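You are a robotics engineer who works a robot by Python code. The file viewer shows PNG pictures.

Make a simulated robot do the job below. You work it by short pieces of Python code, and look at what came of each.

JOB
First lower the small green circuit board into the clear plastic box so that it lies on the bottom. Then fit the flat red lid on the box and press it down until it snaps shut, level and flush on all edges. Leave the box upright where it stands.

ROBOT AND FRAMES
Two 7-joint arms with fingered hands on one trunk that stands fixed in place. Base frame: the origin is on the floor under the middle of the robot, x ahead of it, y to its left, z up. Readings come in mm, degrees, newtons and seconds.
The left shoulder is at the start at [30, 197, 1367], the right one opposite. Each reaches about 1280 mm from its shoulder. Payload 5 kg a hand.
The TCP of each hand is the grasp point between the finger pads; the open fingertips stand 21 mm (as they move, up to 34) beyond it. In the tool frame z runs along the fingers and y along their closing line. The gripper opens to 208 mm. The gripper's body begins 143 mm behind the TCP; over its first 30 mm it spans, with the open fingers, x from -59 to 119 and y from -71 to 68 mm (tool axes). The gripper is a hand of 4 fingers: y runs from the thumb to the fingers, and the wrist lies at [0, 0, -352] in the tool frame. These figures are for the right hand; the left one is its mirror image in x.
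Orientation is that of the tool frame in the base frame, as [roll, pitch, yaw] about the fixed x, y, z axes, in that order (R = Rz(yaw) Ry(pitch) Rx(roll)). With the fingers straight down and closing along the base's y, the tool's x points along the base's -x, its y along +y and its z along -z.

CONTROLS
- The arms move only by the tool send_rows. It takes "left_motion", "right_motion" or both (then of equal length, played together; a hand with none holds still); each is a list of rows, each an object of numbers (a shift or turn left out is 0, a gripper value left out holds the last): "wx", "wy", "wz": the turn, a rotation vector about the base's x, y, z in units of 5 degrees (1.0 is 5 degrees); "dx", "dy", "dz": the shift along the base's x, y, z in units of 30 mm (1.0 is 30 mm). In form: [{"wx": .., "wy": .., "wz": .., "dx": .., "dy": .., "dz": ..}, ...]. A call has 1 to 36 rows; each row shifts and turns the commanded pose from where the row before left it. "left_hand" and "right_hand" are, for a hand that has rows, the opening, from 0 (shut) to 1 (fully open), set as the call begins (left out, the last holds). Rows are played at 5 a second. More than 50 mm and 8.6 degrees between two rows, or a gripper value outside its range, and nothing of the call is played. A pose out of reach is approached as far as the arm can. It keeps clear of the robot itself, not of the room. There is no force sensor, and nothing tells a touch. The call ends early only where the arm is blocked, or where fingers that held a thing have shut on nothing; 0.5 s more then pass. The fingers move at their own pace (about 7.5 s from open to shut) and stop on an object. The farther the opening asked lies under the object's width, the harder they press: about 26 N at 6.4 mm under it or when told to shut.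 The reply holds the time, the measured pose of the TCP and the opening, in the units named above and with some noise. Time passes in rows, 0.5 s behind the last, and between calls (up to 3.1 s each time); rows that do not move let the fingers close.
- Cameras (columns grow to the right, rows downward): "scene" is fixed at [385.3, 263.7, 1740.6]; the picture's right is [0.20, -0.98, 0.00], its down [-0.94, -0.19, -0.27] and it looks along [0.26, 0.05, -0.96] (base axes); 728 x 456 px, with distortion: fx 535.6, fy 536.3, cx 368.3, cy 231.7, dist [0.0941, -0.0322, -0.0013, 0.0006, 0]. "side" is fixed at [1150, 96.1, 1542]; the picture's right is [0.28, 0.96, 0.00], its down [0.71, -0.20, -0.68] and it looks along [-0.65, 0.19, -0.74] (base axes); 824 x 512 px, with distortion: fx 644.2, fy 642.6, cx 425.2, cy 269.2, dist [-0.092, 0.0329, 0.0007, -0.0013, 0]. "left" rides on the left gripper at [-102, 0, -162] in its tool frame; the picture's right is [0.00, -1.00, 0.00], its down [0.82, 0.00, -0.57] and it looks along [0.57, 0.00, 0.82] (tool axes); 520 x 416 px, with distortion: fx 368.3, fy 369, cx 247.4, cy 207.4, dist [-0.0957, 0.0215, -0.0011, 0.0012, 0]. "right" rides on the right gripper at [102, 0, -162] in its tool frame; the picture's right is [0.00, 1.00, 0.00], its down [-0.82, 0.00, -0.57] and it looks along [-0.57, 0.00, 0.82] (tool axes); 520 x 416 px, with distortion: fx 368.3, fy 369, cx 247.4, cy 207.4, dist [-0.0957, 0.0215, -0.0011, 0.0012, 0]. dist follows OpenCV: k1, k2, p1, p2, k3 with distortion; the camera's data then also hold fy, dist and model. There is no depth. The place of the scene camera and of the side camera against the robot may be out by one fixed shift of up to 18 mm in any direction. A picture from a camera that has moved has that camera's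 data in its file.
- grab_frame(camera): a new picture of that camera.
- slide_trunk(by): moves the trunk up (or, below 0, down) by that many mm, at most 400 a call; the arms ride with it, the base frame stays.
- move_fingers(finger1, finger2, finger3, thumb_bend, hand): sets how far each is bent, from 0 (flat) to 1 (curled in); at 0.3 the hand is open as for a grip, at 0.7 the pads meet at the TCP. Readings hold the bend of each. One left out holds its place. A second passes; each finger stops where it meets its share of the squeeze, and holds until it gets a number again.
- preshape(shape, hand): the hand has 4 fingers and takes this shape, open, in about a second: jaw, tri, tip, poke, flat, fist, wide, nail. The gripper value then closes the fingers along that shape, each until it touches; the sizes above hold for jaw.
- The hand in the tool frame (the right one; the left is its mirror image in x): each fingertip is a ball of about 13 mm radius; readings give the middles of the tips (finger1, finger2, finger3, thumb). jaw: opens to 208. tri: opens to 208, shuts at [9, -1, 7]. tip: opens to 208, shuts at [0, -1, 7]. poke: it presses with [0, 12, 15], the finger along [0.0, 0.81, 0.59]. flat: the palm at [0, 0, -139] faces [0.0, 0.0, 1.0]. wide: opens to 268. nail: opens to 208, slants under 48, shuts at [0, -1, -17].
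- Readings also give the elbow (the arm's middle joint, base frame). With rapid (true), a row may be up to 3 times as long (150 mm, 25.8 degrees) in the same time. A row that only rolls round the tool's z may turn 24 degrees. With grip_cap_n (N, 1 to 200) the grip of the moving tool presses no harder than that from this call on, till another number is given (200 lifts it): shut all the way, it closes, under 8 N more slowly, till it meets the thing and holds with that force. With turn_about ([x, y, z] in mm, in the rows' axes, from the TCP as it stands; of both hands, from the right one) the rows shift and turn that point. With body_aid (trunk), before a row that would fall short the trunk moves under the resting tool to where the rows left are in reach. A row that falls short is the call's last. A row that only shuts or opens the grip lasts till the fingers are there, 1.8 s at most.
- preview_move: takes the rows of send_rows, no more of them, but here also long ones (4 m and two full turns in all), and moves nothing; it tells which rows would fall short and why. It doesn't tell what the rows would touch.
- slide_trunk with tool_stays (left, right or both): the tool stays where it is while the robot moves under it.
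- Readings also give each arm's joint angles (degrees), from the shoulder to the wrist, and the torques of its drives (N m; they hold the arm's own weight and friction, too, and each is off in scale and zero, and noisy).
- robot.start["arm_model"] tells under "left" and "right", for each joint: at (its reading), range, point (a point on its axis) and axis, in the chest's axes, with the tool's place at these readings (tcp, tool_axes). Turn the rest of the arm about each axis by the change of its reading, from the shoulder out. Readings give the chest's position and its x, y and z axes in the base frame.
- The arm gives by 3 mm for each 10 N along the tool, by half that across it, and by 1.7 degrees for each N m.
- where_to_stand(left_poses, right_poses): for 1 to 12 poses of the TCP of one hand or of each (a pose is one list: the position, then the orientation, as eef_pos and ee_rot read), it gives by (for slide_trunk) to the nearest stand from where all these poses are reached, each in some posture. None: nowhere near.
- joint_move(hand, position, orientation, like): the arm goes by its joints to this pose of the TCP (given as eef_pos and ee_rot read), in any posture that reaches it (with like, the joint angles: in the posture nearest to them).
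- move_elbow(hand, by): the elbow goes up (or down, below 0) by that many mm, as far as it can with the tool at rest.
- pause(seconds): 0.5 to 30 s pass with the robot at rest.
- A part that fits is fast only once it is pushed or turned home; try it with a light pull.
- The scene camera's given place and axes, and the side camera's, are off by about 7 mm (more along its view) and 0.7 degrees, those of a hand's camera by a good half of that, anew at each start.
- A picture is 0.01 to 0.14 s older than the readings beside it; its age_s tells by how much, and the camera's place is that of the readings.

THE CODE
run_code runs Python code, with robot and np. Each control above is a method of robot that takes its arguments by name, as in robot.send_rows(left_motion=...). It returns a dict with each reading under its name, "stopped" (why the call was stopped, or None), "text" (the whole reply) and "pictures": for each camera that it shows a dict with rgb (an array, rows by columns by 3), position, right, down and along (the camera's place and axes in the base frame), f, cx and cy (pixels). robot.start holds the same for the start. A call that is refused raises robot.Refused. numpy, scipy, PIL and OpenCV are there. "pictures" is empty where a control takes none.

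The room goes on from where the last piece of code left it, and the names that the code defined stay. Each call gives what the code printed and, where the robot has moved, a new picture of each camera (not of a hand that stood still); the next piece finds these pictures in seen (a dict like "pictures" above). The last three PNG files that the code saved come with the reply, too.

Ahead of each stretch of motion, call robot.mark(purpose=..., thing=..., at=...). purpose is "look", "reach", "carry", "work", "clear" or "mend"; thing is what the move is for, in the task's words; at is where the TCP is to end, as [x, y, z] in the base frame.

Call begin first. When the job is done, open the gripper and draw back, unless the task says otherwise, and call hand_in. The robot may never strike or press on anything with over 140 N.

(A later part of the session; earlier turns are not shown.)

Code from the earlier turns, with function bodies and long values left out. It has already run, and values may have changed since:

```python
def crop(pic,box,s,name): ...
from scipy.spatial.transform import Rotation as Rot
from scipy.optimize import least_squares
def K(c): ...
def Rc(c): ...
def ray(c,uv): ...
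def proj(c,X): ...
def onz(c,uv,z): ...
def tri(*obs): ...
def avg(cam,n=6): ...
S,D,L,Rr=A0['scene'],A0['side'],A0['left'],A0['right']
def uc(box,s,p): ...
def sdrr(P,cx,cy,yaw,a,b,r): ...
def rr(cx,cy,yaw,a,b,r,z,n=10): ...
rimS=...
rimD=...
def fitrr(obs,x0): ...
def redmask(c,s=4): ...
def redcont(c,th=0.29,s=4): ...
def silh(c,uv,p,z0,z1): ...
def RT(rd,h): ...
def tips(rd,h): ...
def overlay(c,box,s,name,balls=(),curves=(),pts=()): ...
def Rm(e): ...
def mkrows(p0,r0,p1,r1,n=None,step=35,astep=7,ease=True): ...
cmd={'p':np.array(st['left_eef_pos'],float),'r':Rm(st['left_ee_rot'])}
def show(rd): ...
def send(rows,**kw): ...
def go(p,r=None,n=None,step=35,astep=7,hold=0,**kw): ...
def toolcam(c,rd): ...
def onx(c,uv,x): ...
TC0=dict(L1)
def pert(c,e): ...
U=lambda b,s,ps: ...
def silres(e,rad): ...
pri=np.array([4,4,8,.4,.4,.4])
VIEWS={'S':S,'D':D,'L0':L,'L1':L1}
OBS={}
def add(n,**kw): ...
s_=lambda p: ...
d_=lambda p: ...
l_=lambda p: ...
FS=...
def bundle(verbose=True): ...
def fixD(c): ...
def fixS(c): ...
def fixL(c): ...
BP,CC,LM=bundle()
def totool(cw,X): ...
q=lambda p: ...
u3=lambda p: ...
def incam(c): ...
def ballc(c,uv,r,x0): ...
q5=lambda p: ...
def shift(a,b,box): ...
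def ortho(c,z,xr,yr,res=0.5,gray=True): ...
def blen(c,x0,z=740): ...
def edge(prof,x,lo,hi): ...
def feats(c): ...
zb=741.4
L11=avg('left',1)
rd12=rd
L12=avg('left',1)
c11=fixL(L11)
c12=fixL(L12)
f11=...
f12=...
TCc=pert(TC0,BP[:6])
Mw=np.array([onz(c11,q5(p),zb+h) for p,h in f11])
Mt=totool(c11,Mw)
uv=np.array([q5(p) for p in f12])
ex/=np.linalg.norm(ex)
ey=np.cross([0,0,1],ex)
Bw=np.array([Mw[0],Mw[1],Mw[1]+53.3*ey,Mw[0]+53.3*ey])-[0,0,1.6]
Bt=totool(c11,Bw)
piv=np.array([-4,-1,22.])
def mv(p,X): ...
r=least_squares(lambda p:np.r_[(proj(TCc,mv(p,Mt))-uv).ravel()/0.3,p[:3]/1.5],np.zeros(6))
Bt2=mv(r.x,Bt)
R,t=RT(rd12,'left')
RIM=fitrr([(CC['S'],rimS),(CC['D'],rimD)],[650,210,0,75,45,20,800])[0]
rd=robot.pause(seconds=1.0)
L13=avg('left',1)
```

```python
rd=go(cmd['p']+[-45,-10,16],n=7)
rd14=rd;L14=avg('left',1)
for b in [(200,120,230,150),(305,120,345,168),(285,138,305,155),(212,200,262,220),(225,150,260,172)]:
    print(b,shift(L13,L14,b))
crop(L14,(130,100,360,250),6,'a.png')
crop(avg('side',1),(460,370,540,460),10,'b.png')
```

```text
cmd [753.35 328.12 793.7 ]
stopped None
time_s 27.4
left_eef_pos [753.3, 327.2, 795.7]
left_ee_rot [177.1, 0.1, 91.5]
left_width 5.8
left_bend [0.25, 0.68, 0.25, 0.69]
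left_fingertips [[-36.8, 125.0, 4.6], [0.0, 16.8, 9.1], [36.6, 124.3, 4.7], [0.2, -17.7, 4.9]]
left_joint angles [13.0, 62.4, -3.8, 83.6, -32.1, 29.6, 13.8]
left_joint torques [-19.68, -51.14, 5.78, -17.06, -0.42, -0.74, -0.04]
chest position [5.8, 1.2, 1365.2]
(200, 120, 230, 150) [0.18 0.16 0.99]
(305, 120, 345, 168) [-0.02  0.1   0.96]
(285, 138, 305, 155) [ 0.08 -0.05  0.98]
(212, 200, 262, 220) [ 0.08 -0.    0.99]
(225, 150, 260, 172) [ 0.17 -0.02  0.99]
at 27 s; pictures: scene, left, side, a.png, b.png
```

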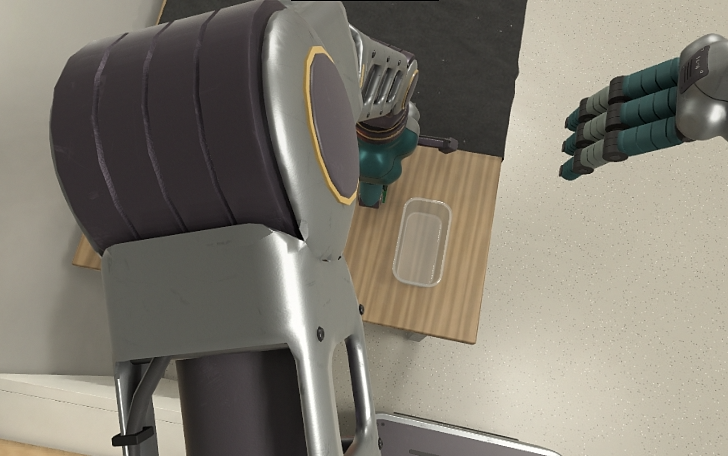

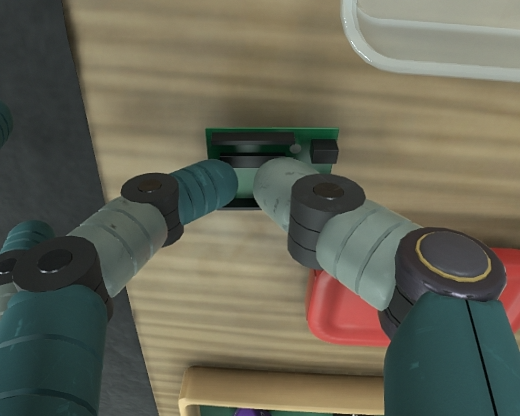

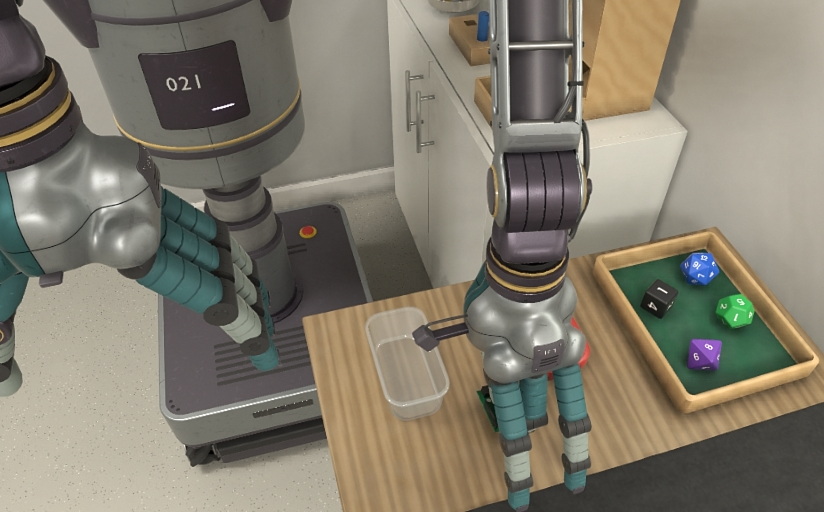

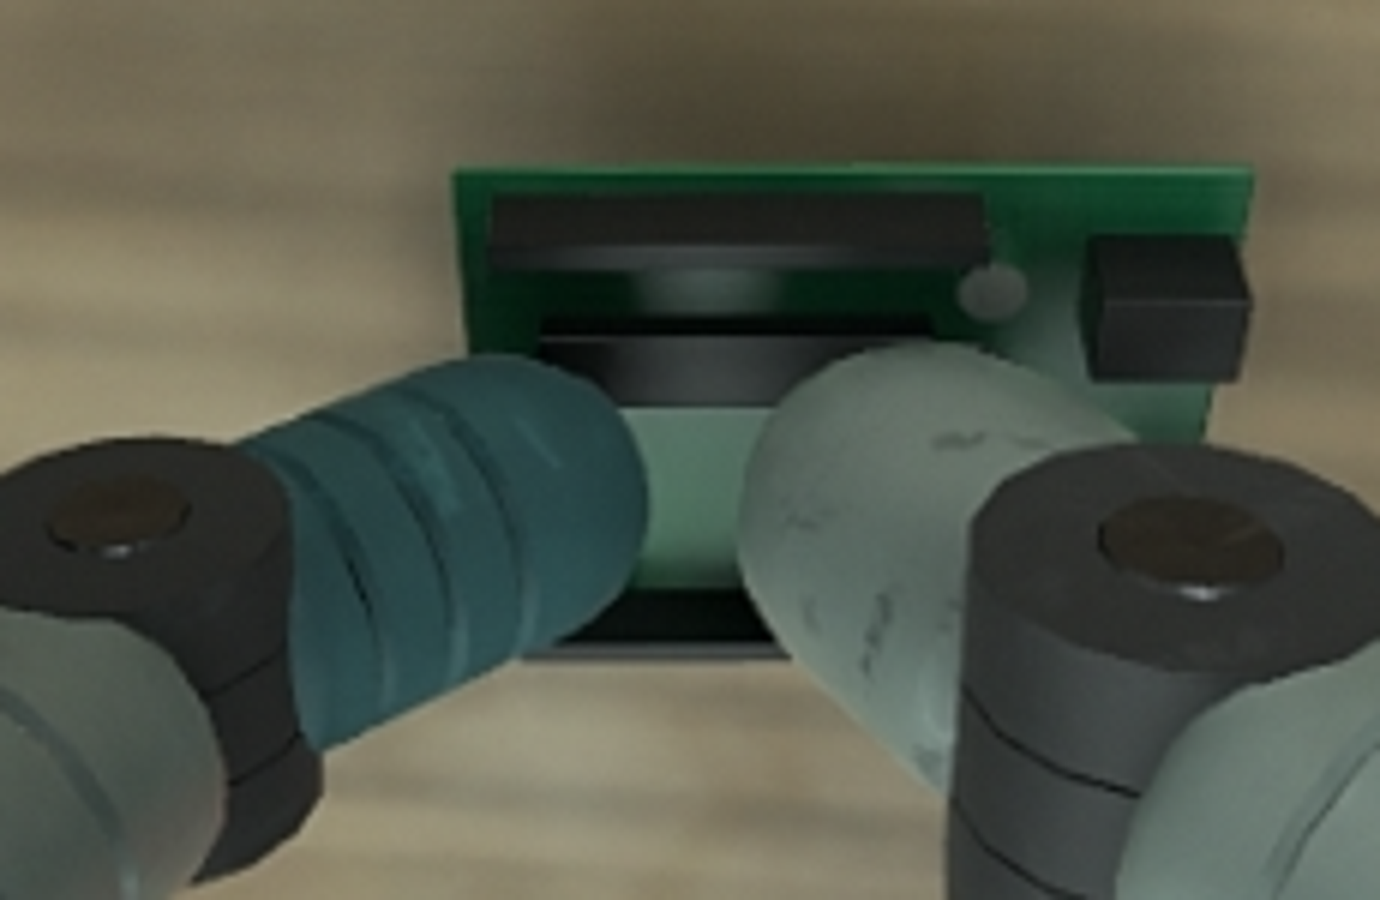

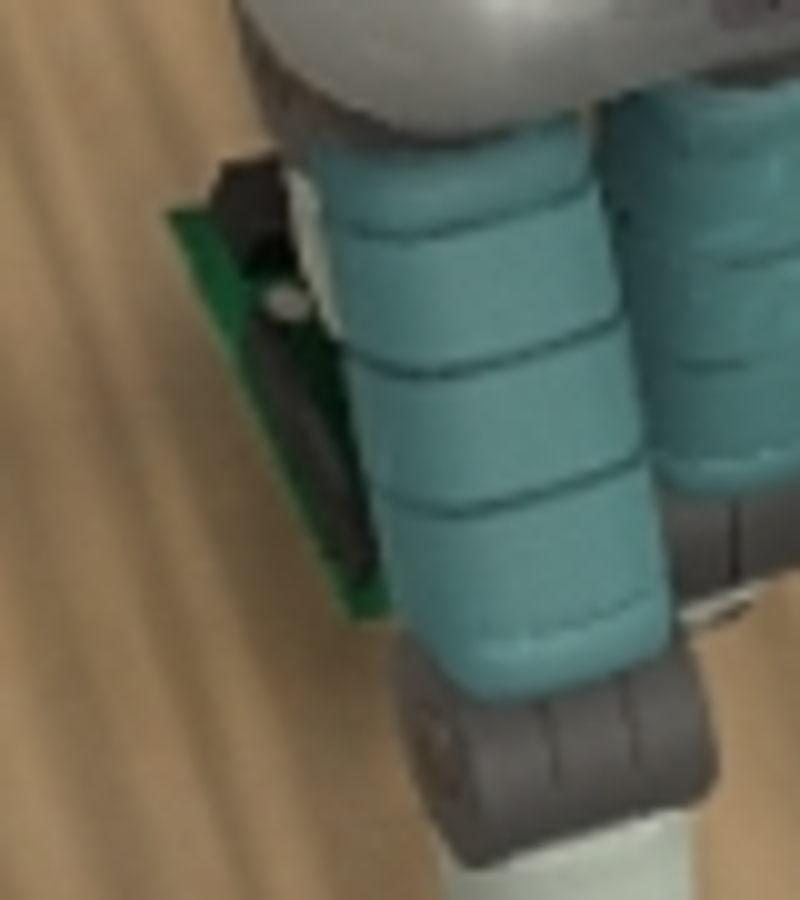

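```python
from scipy.interpolate import CubicSpline, PchipInterpolator
def pathrows(pts,r1,n,r0=None):
    r0=cmd['r'] if r0 is None else r0
    pts=np.array(pts,float);s=np.r_[0,np.cumsum(np.linalg.norm(np.diff(pts,axis=0),axis=1))]
    sp=PchipInterpolator(s/s[-1],pts)
    wt=np.r_[0.35,0.7,np.ones(n-4),0.7,0.35];u=np.r_[0,np.cumsum(wt)]/wt.sum()
    P_=sp(u);w=(r1*r0.inv()).as_rotvec(degrees=True)
    return [dict(dx=d[0]/30,dy=d[1]/30,dz=d[2]/30,wx=w[0]*k/5,wy=w[1]*k/5,wz=w[2]*k/5) for d,k in zip(np.diff(P_,axis=0),np.diff(u))]
cmd['p']=cmd['p']+[-0.3,-0.9,1.4]
rt=Rot.from_rotvec([0,-1.0,0],degrees=True)*Rm([180,0,90.2])
rows=pathrows([cmd['p'],[730,314,836],[702,290,856],[668,248,858],[648,218,852]],rt,12)
print(robot.preview_move(left_motion=rows)['text'])
rd=send(rows)
rd15=rd;L15=avg('left',2)
print(shift(L14,L15,(305,130,335,165)))
overlay(fixL(L15),(60,40,440,280),4,'a.png',curves=[rr(*RIM),rr(639.8,219.9,0,69.4,32.6,19,743)])
```

```text
every row is in reach
left fingertips at the last pose, as now bent (base frame): [[773.0, 181.0, 849.0], [665.0, 218.0, 843.0], [773.0, 255.0, 849.0], [630.0, 217.0, 846.0]]
cmd [648. 218. 852.]
stopped None
time_s 30.3
left_eef_pos [649.1, 218.3, 852.7]
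left_ee_rot [179.0, -0.2, 89.9]
left_width 5.8
left_bend [0.25, 0.68, 0.25, 0.69]
left_fingertips [[-36.8, 125.0, 4.6], [0.0, 16.8, 9.1], [36.6, 124.3, 4.7], [0.2, -17.7, 4.9]]
left_joint angles [-0.9, 53.7, -9.8, 105.3, -34.4, 21.9, 27.0]
left_joint torques [-16.76, -43.98, 2.62, -13.38, -0.42, -0.54, 0.07]
chest position [5.9, 1.6, 1366.1]
[-0.47  0.11  0.88]
at 30 s; pictures: scene, left, side, a.png
```

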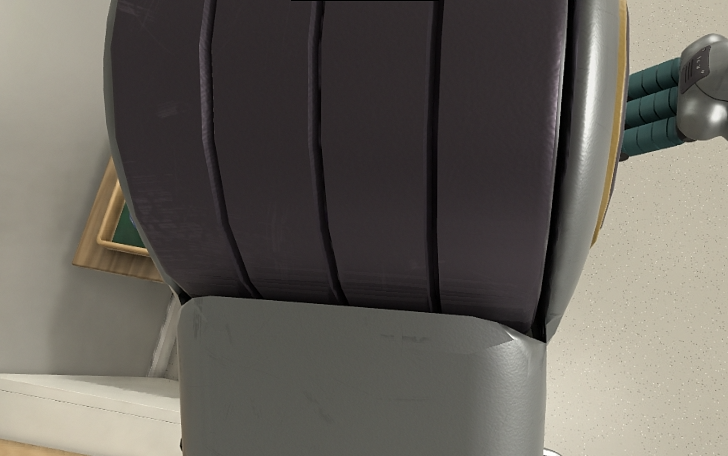

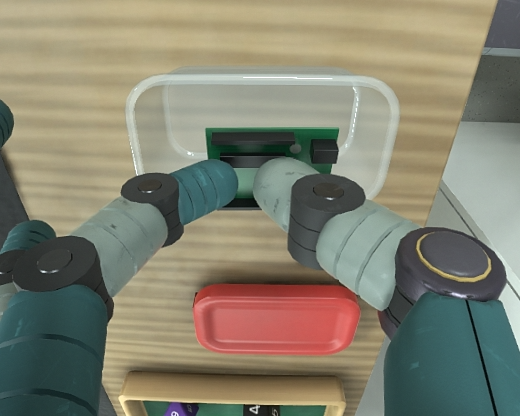

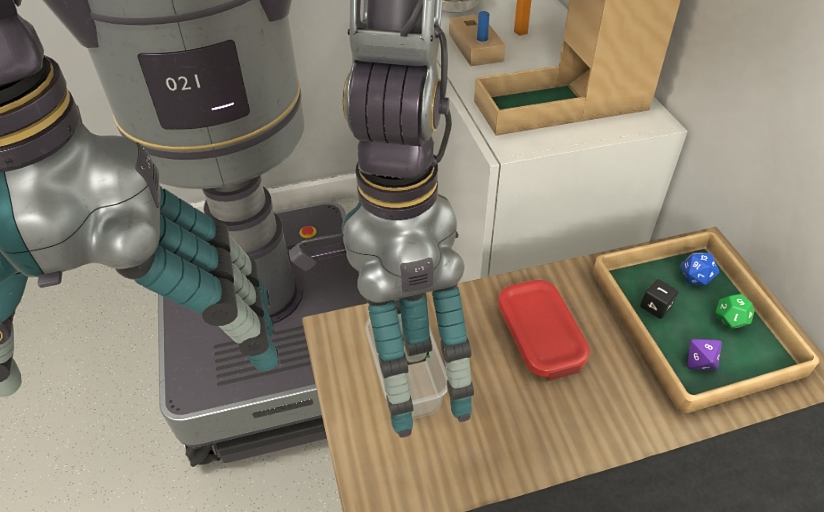

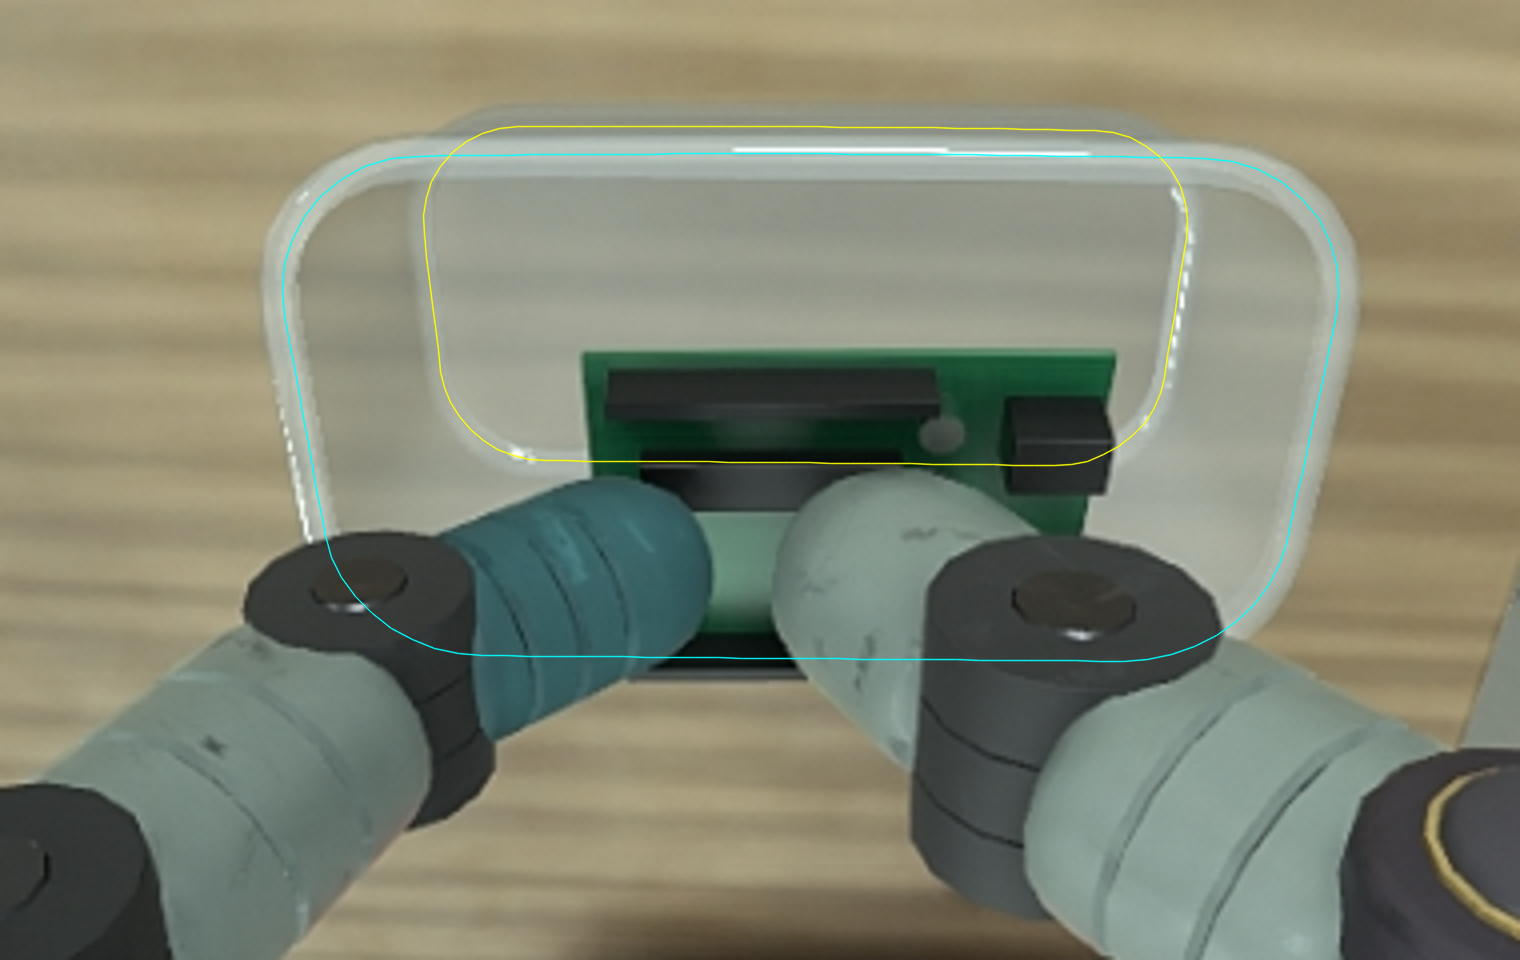

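```python
dz=[-7,-13,-15,-15,-12,-8,-5,-3,-2,-1.5]
rows=[{'dz':d/30,'dx':-2.5/30*d/sum(dz),'dy':-0.3/30*d/sum(dz)} for d in dz]
rd=send(rows)
rd16=rd;L16=avg('left',2)
for b in [(200,120,230,150),(305,130,335,165),(212,200,262,220),(225,150,260,172)]:
    print(b,shift(L15,L16,b))
overlay(fixL(L16),(0,40,520,330),3,'a.png',curves=[rr(*RIM),rr(639.8,219.9,0,69.4,32.6,19,743)])
crop(L16,(130,100,360,250),6,'b.png')
```

```text
cmd [645.5 217.7 770.5]
stopped None
time_s 32.5
left_eef_pos [645.2, 218.3, 771.5]
left_ee_rot [179.1, -0.1, 90.0]
left_width 5.8
left_bend [0.25, 0.68, 0.25, 0.69]
left_fingertips [[-36.8, 125.0, 4.6], [0.0, 16.8, 9.1], [36.6, 124.3, 4.7], [0.2, -17.7, 4.9]]
left_joint angles [0.1, 62.3, -11.9, 101.2, -34.7, 16.7, 27.7]
left_joint torques [-16.98, -44.53, 1.45, -11.77, -0.43, -0.64, 0.03]
chest position [5.9, 1.5, 1366.1]
(200, 120, 230, 150) None
(305, 130, 335, 165) None
(212, 200, 262, 220) [3.75 5.57 0.92]
(225, 150, 260, 172) [ 0.32 -0.09  0.84]
at 33 s; pictures: scene, left, side, a.png, b.png
```

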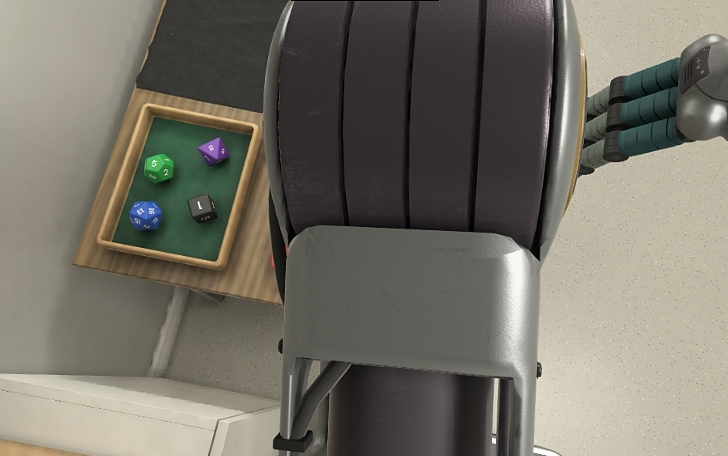

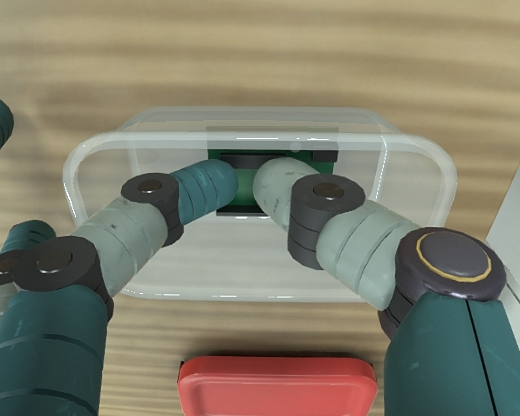

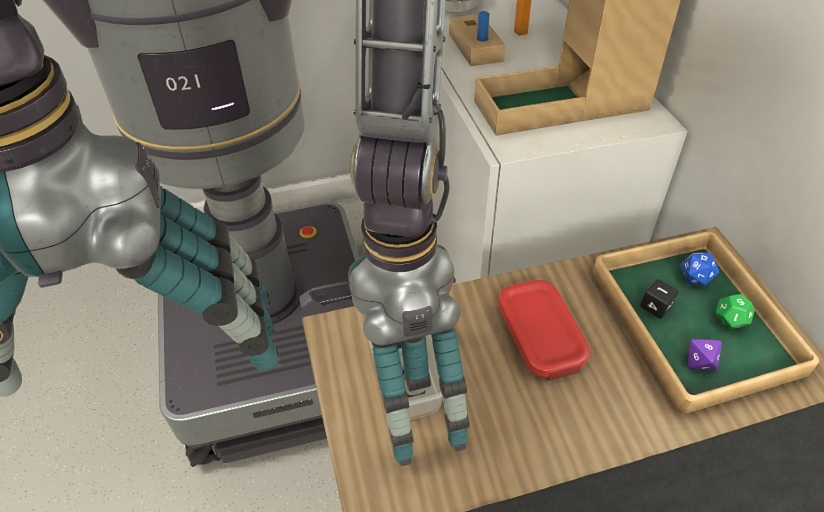

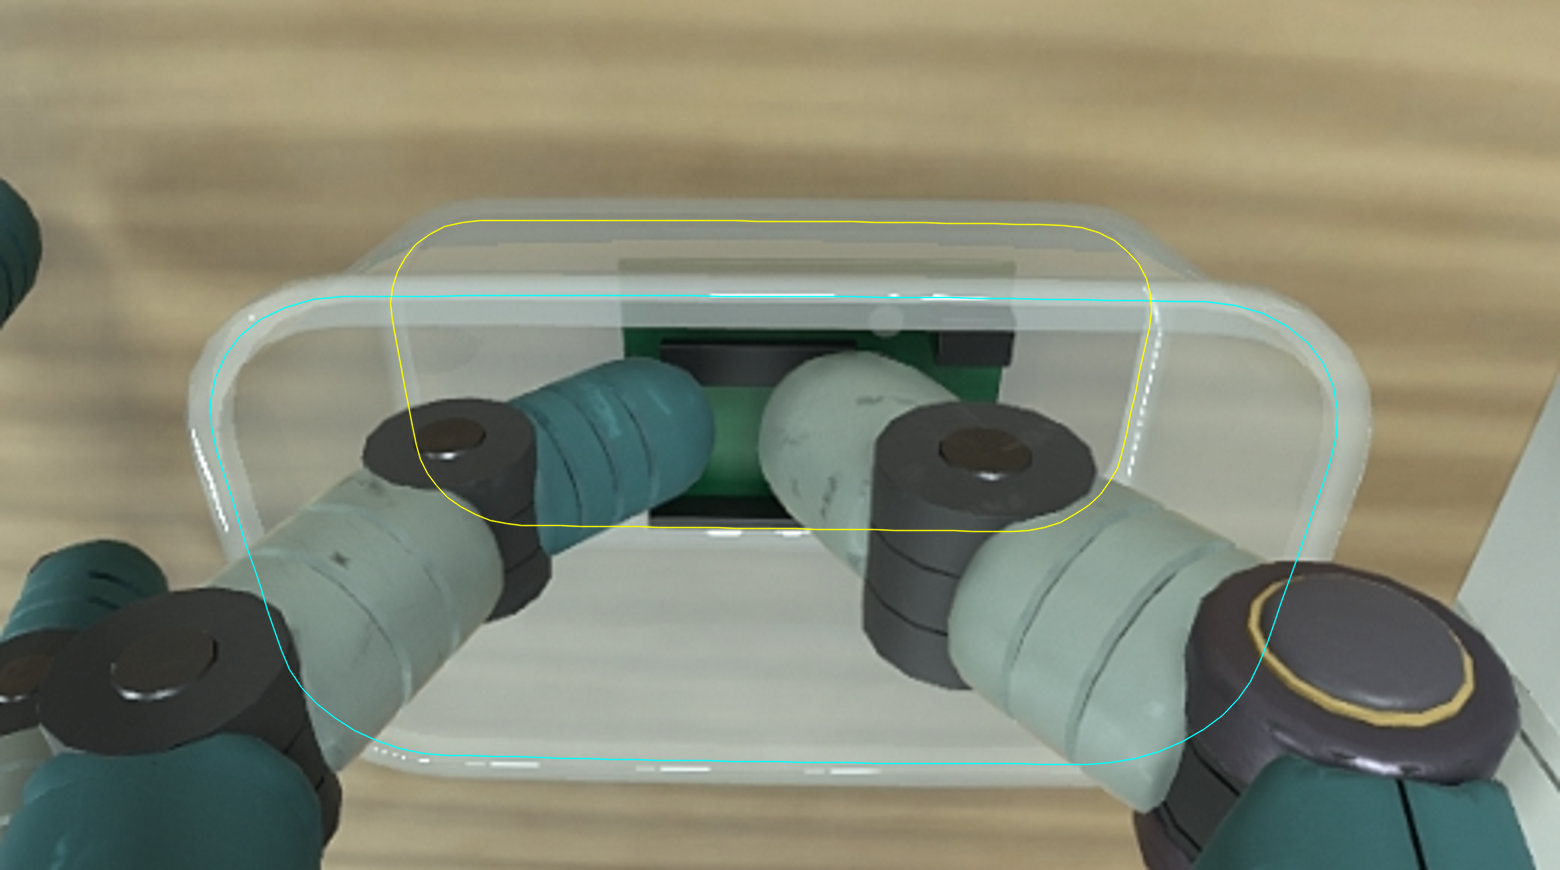

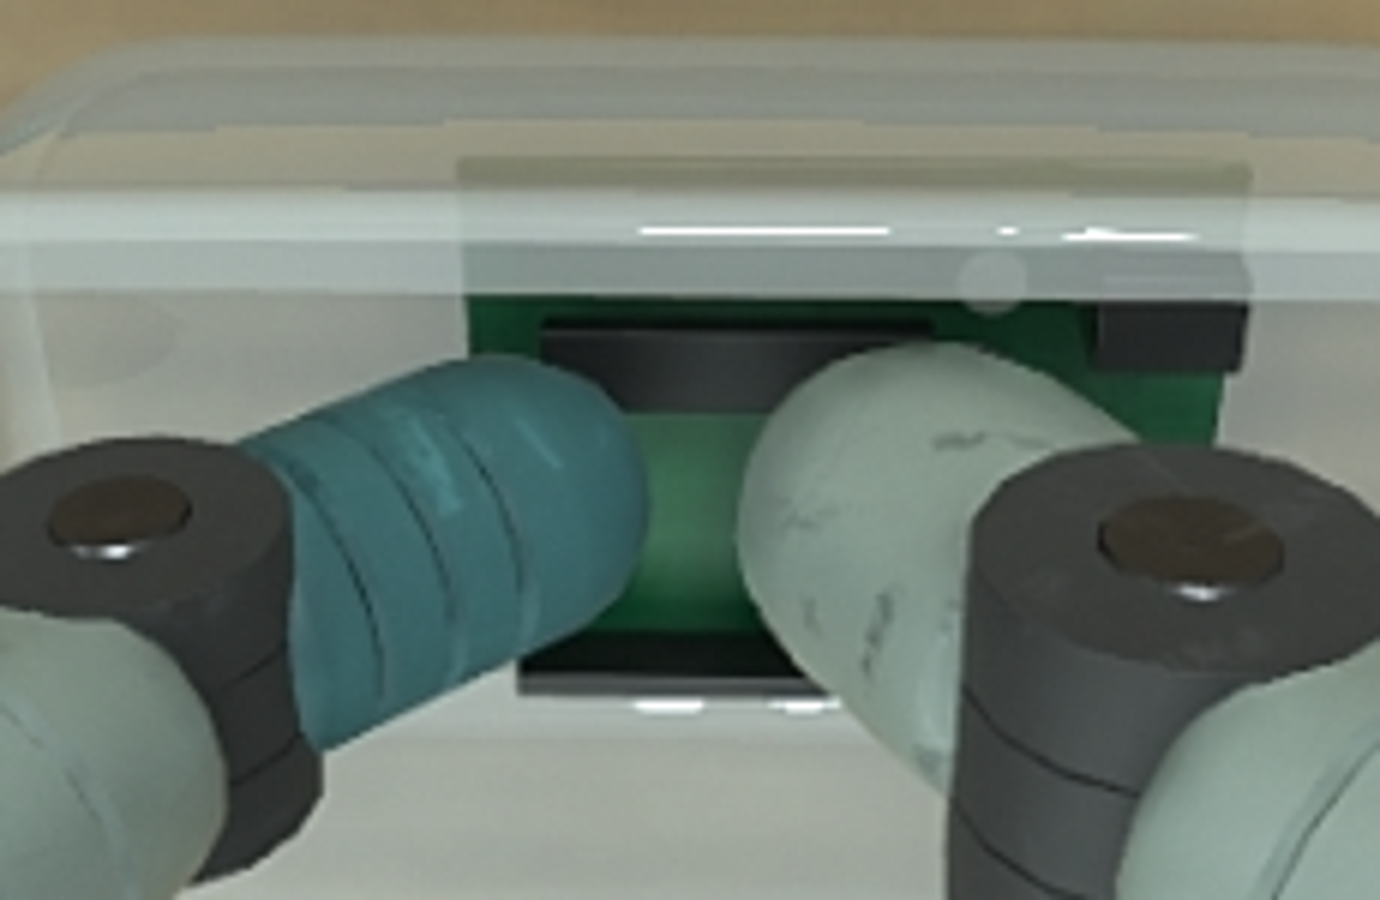

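```python
robot.mark(purpose='clear',thing='small green circuit board',at=[645,218,848])
rd=send([{'dz':-0.5/30},{'dz':0},{'dz':0}]+[{'dz':d/30} for d in (3,8,16,22,19,10)],left_hand=12.5/208)
rd17=rd;L17=avg('left',4);D17=avg('side',3)
overlay(fixL(L17),(60,40,440,280),4,'a.png',curves=[rr(*RIM)])
crop(L17,(180,270,375,370),7,'b.png')
crop(L16,(165,340,390,416),7,'c.png')
```

```text
cmd [645.5 217.7 848. ]
stopped None
time_s 35.2
left_eef_pos [645.0, 216.7, 848.5]
left_ee_rot [179.0, -0.1, 90.0]
left_width 11.9
left_bend [0.0, 0.68, 0.0, 0.68]
left_fingertips [[-37.6, 160.6, -16.7], [-0.1, 19.6, 7.9], [36.6, 163.9, -18.9], [0.4, -22.1, 5.9]]
left_joint angles [-1.3, 54.0, -10.6, 105.6, -33.4, 21.1, 26.3]
left_joint torques [-17.05, -44.45, 3.13, -12.4, -0.43, -0.62, 0.01]
chest position [5.9, 1.6, 1366.0]
at 35 s; pictures: scene, left, side, a.png, b.png, c.png
```

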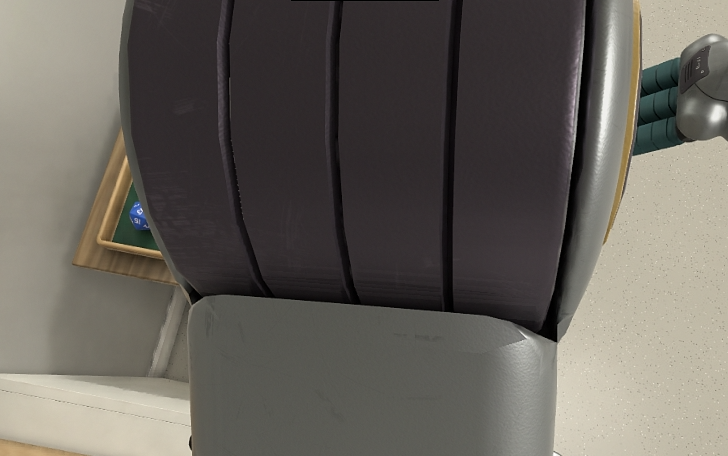

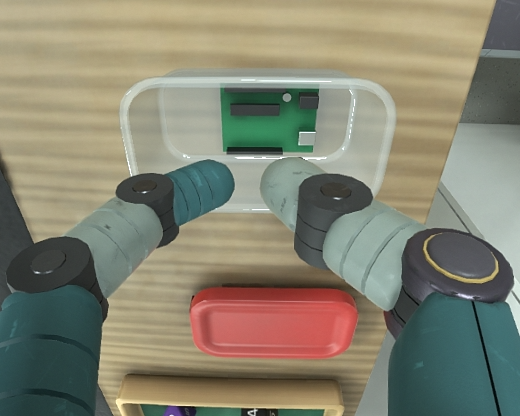

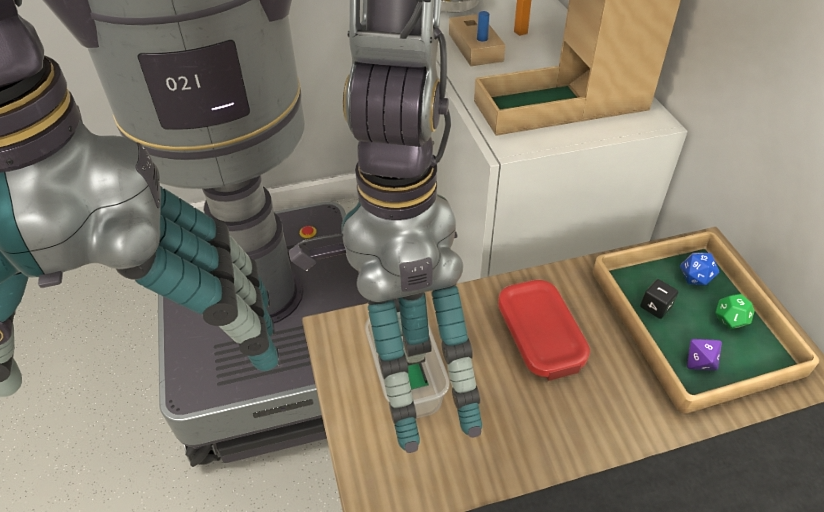

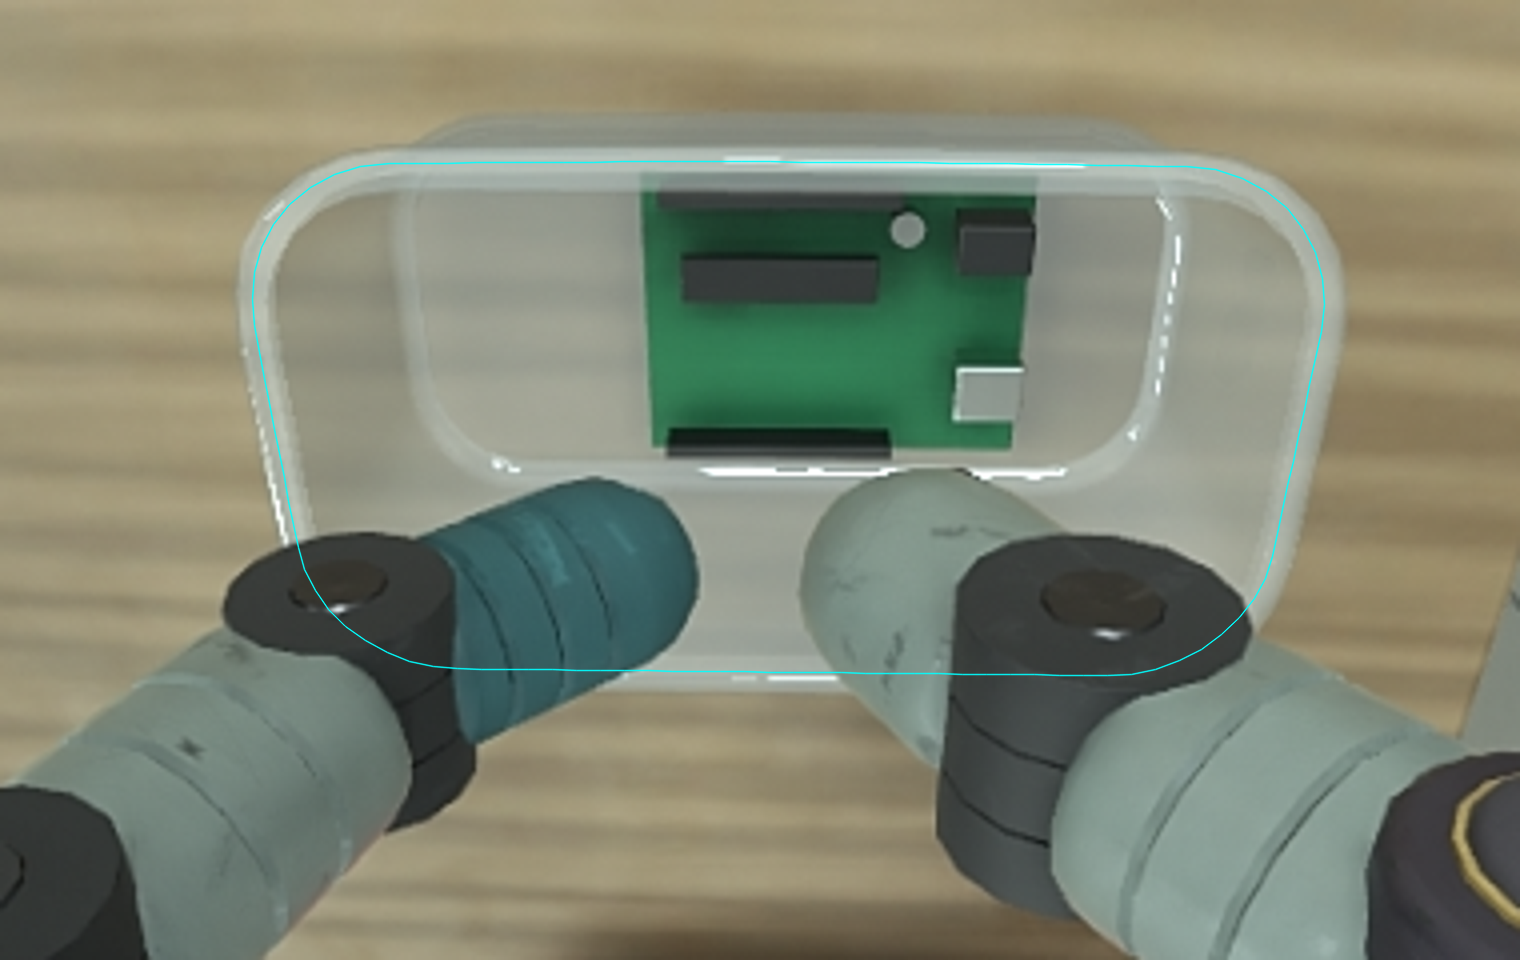

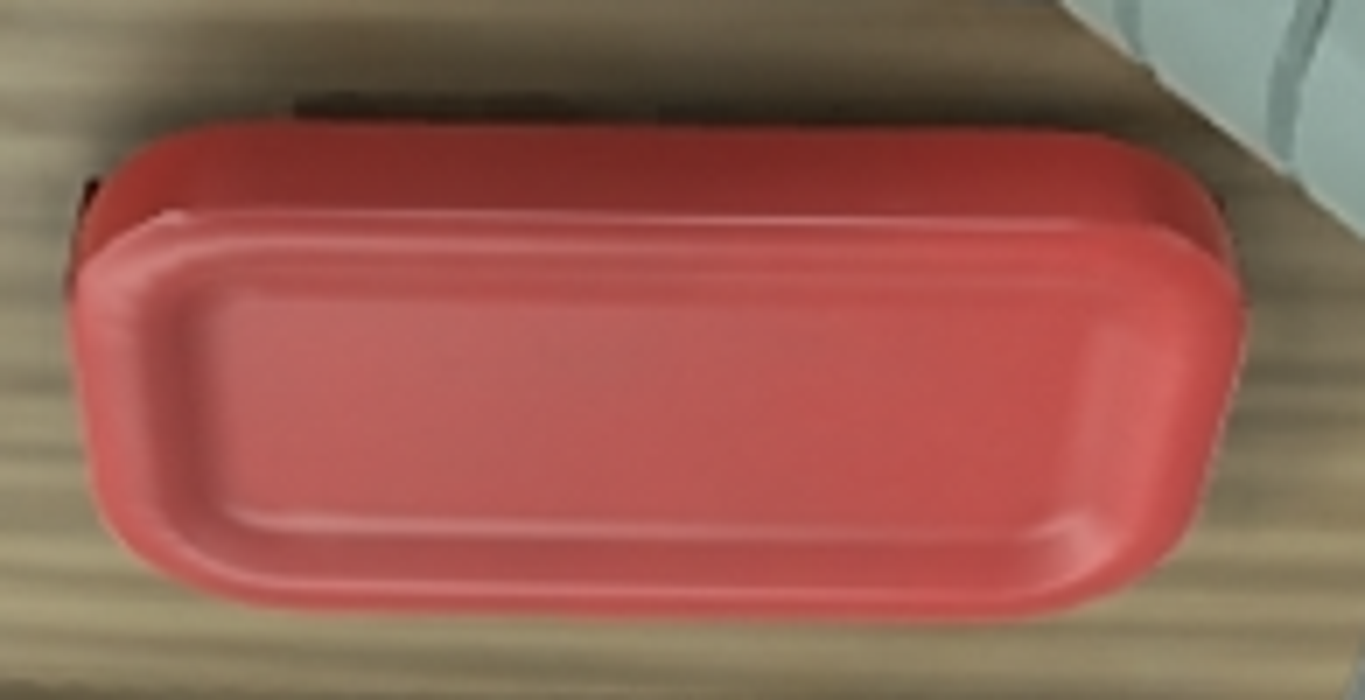

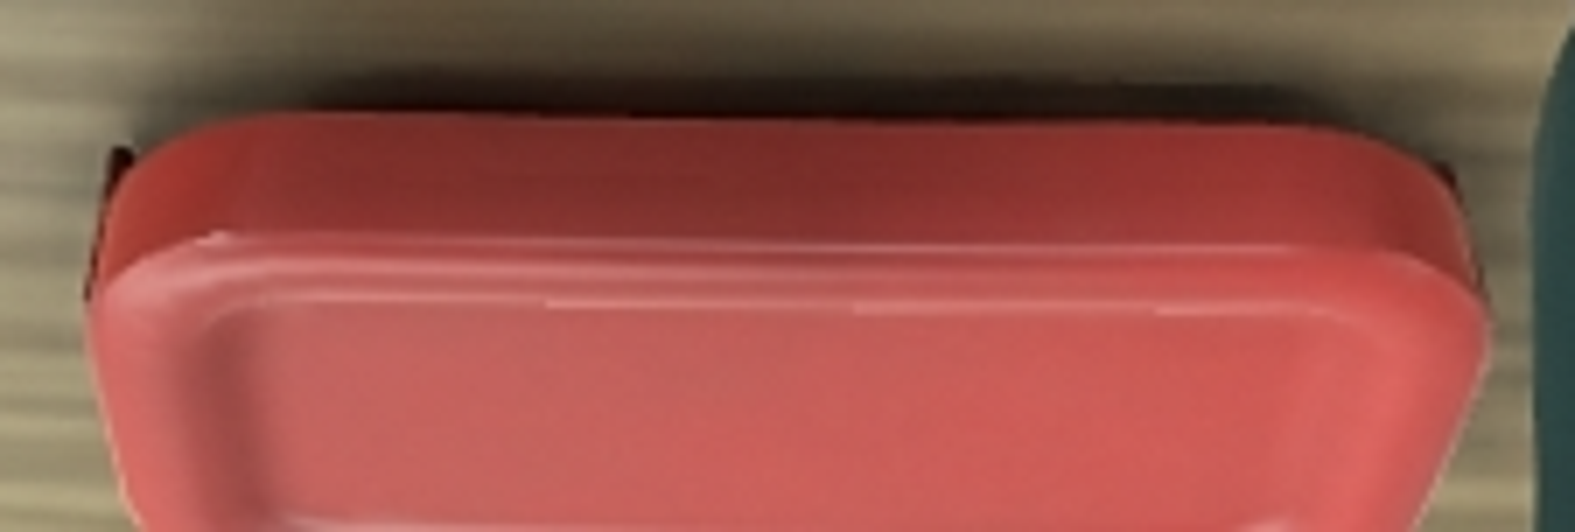

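```python
import inspect
def bundle2():
    names=list(OBS);hv=[v for v in VIEWS if v[0]=='L'];nh=len(hv)
    def cams(p):
        C={'S':pert(S,p[6:12]),'D':pert(D,p[12:18])}
        for i,v in enumerate(hv): C[v]=pert(VIEWS[v],p[:6]+p[18+6*i:24+6*i])
        return C
    bi=[names.index('B%d'%i) for i in range(4)]
    def f(p):
        C=cams(p);X=p[18+6*nh:].reshape(-1,3);out=[]
        for v in C:
            idx=[i for i,n in enumerate(names) if v in OBS[n]]
            if idx: out.append(((proj(C[v],X[idx])-np.array([OBS[names[i]][v] for i in idx]))/0.35).ravel())
        out.append(silres(p[:6],[12.9,15])/0.7)
        for v,Xt,rad,uv in FS:
            out.append((np.linalg.norm(np.cross(ray(C[v],uv),Xt-C[v]['position']),axis=1)-rad)/3)
        out+= [p[:6]/pri,p[6:12]/[10,10,18,.6,.6,.6],p[12:18]/[10,10,18,.6,.6,.6],p[18:18+6*nh]/np.tile([.7,.7,.7,.12,.12,.12],nh),[(X[bi,2].mean()-741.2)/0.5]]
        return np.concatenate(out)
    r=least_squares(f,BP,loss='soft_l1',f_scale=2);print(np.std(r.fun));print(r.x[:18].reshape(-1,6))
    return r.x,cams(r.x),dict(zip(names,r.x[18+6*nh:].reshape(-1,3)))
BP,CC,LM=bundle2();TCc=pert(TC0,BP[:6])
print(LM['tl'],LM['tr'],LM['B1'])
def lidcont(c,step=12):
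    p=redcont(c,0.2 if c['rgb'].shape[1]==520 else 0.3);h,w=c['rgb'].shape[:2]
    p=p[(p[:,0]>2)&(p[:,0]<w-3)&(p[:,1]>2)&(p[:,1]<h-3)];return p[::step]
def lidres(c,uv,p):
    cx,cy,yaw,a,b,r_,z0,z1,rho=p
    out=[sdrr(onz(c,uv,z),cx,cy,yaw,a,b,r_) for z in np.linspace(z0,z1-rho,4)]
    for t in np.radians([20,40,60,80]):
        i=rho*(1-np.cos(t));out.append(sdrr(onz(c,uv,z1-rho+rho*np.sin(t)),cx,cy,yaw,a,b,r_)+i)
    return np.min(out,axis=0)
LV=[(c,lidcont(c)) for c in [CC['S'],CC['D'],fixL(L15),fixL(L16),fixL(L17),CC['L0']]]
r=least_squares(lambda p:np.concatenate([lidres(c,uv,p) for c,uv in LV]+[[(p[8]-4)/0.5]]),[619,440,0,83,47,28,746,764,4],loss='soft_l1',f_scale=0.5)
LID=r.x;print(LID,[np.round(np.median(np.abs(lidres(c,uv,LID))),2) for c,uv in LV])
RIM=fitrr([(CC['S'],rimS),(CC['D'],rimD)],[650,210,0,75,45,20,800])[0];print(RIM)
cur=[rr(*LID[:6],LID[6]),rr(*LID[:6],LID[7]-LID[8])]
overlay(fixL(L17),(180,270,375,370),7,'a.png',curves=cur)
overlay(fixL(L16),(165,340,390,416),7,'b.png',curves=cur)
overlay(CC['D'],(490,272,600,387),8,'c.png',curves=cur)
```

```text
0.4505203640497971
[[ 1.65 -1.62  9.86  0.06 -0.34 -0.04]
 [ 0.87  7.44 10.52  0.24 -0.25  0.06]
 [ 5.79  4.58  7.56  0.25 -0.02  0.21]]
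[487.32 847.13 738.9 ] [487.83  92.06 738.74] [765.32 313.01 740.57]
[619.44 439.03  -0.03  84.57  48.25  31.14 748.51 768.18   4.09] [np.float64(0.34), np.float64(0.42), np.float64(0.24), np.float64(0.99), np.float64(0.42), np.float64(0.61)]
[639.99 219.67   0.31  78.59  42.49  23.53 798.96]
at 35 s; pictures: a.png, b.png, c.png
```

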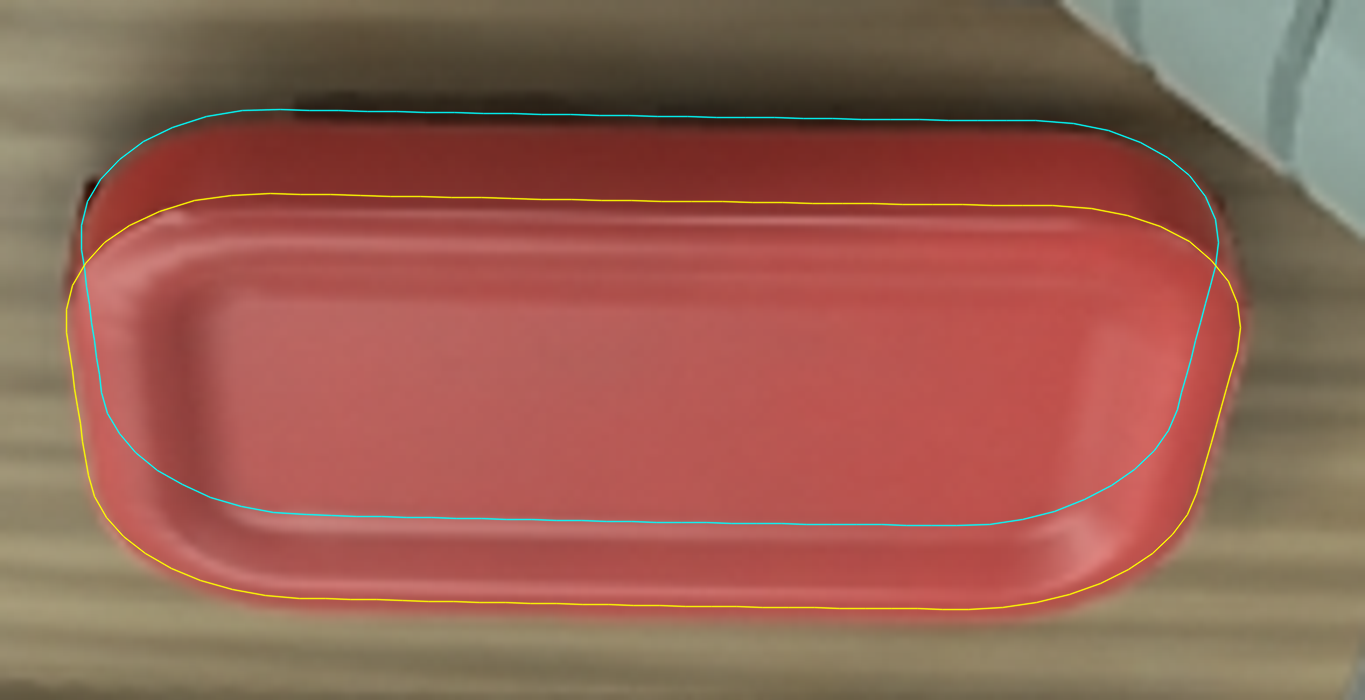

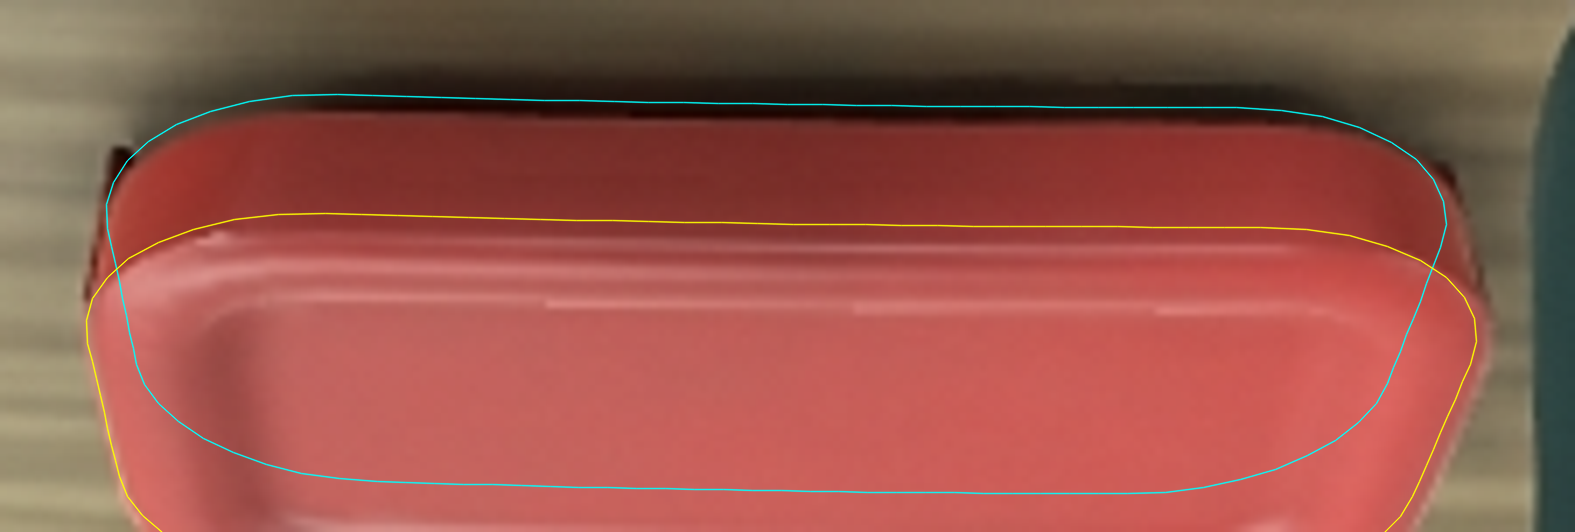

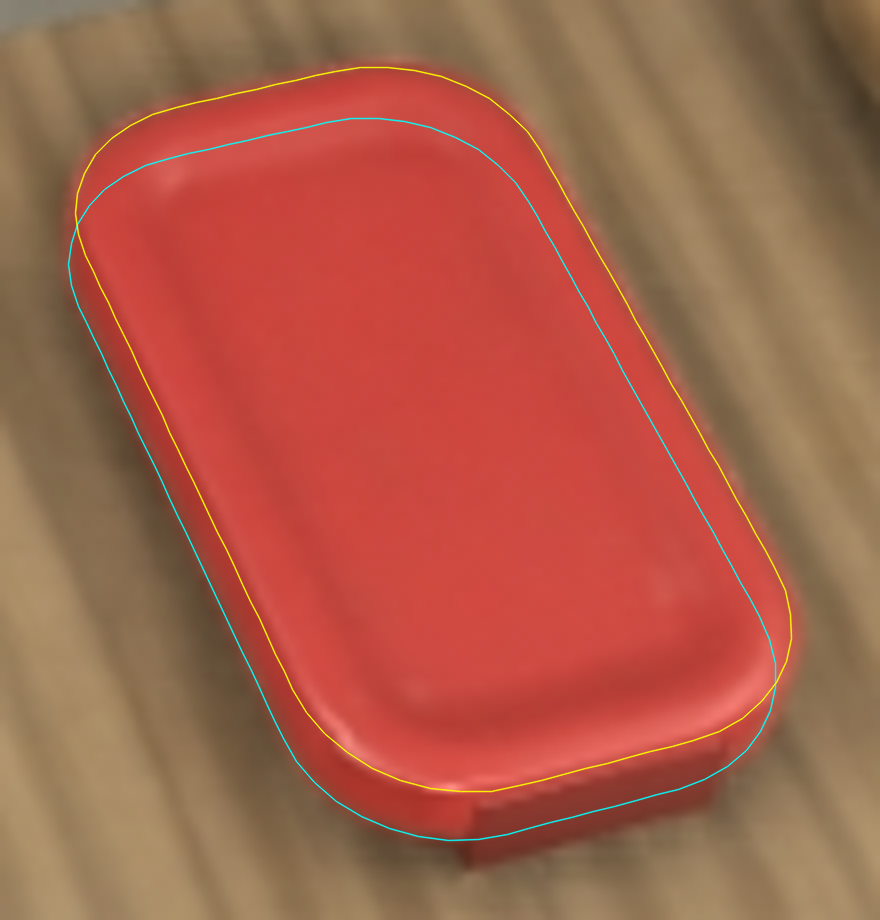

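```python
print('tray edge',onz(CC['L1'],(300,307),740),onz(fixL(L17),(230,377),740))
r0_=Rm([180,0,0])
cmd['p']=cmd['p']+[-0.3,-0.3,0.6]
rows=pathrows([cmd['p'],[636,310,855],[624,410,842],[619.4,439.3,812]],r0_,15)
print(robot.preview_move(left_motion=rows+mkrows([619.4,439.3,812],r0_,[619.4,439.3,767],r0_,n=1)+mkrows([619.4,439.3,767],r0_,[640,220,850],r0_,n=1)+[{'dz':-2}])['text'])
robot.mark(purpose='reach',thing='flat red lid',at=[619.4,439.3,767.5])
rd=robot.preshape(shape='jaw',hand='left')
rd=send(rows,left_hand=122/208,grip_cap_n=200)
rd18=rd;L18=avg('left',4)
overlay(fixL(L18),(60,0,440,340),3,'a.png',curves=cur)
print(tips(rd,'left'))
```

```text
tray edge [712.58 575.41 740.  ] [668.09 575.56 740.  ]
every row is in reach
left fingertips at the last pose, as now bent (base frame): [[603.0, 59.0, 806.0], [640.0, 201.0, 781.0], [677.0, 56.0, 808.0], [640.0, 242.0, 783.0]]
cmd [619.4 439.3 812. ]
stopped None
time_s 39.6
left_eef_pos [619.3, 439.5, 810.9]
left_ee_rot [179.6, 0.1, 0.1]
left_width 121.4
left_bend [0.47, 0.47, 0.47, 0.47]
left_fingertips [[-36.8, 72.6, 8.7], [0.1, 73.1, 8.2], [37.4, 73.6, 8.0], [0.1, -76.8, 5.9]]
left_joint angles [36.5, 52.9, 12.9, 99.0, -58.8, 32.4, -67.6]
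left_joint torques [-15.92, -48.2, 9.27, -11.52, -0.41, -0.52, -0.1]
chest position [5.3, 2.1, 1366.1]
[[582.61 366.78 802.77]
 [619.51 366.34 803.21]
 [656.82 365.91 803.35]
 [619.25 516.26 804.46]]
at 40 s; pictures: scene, left, side, a.png
```

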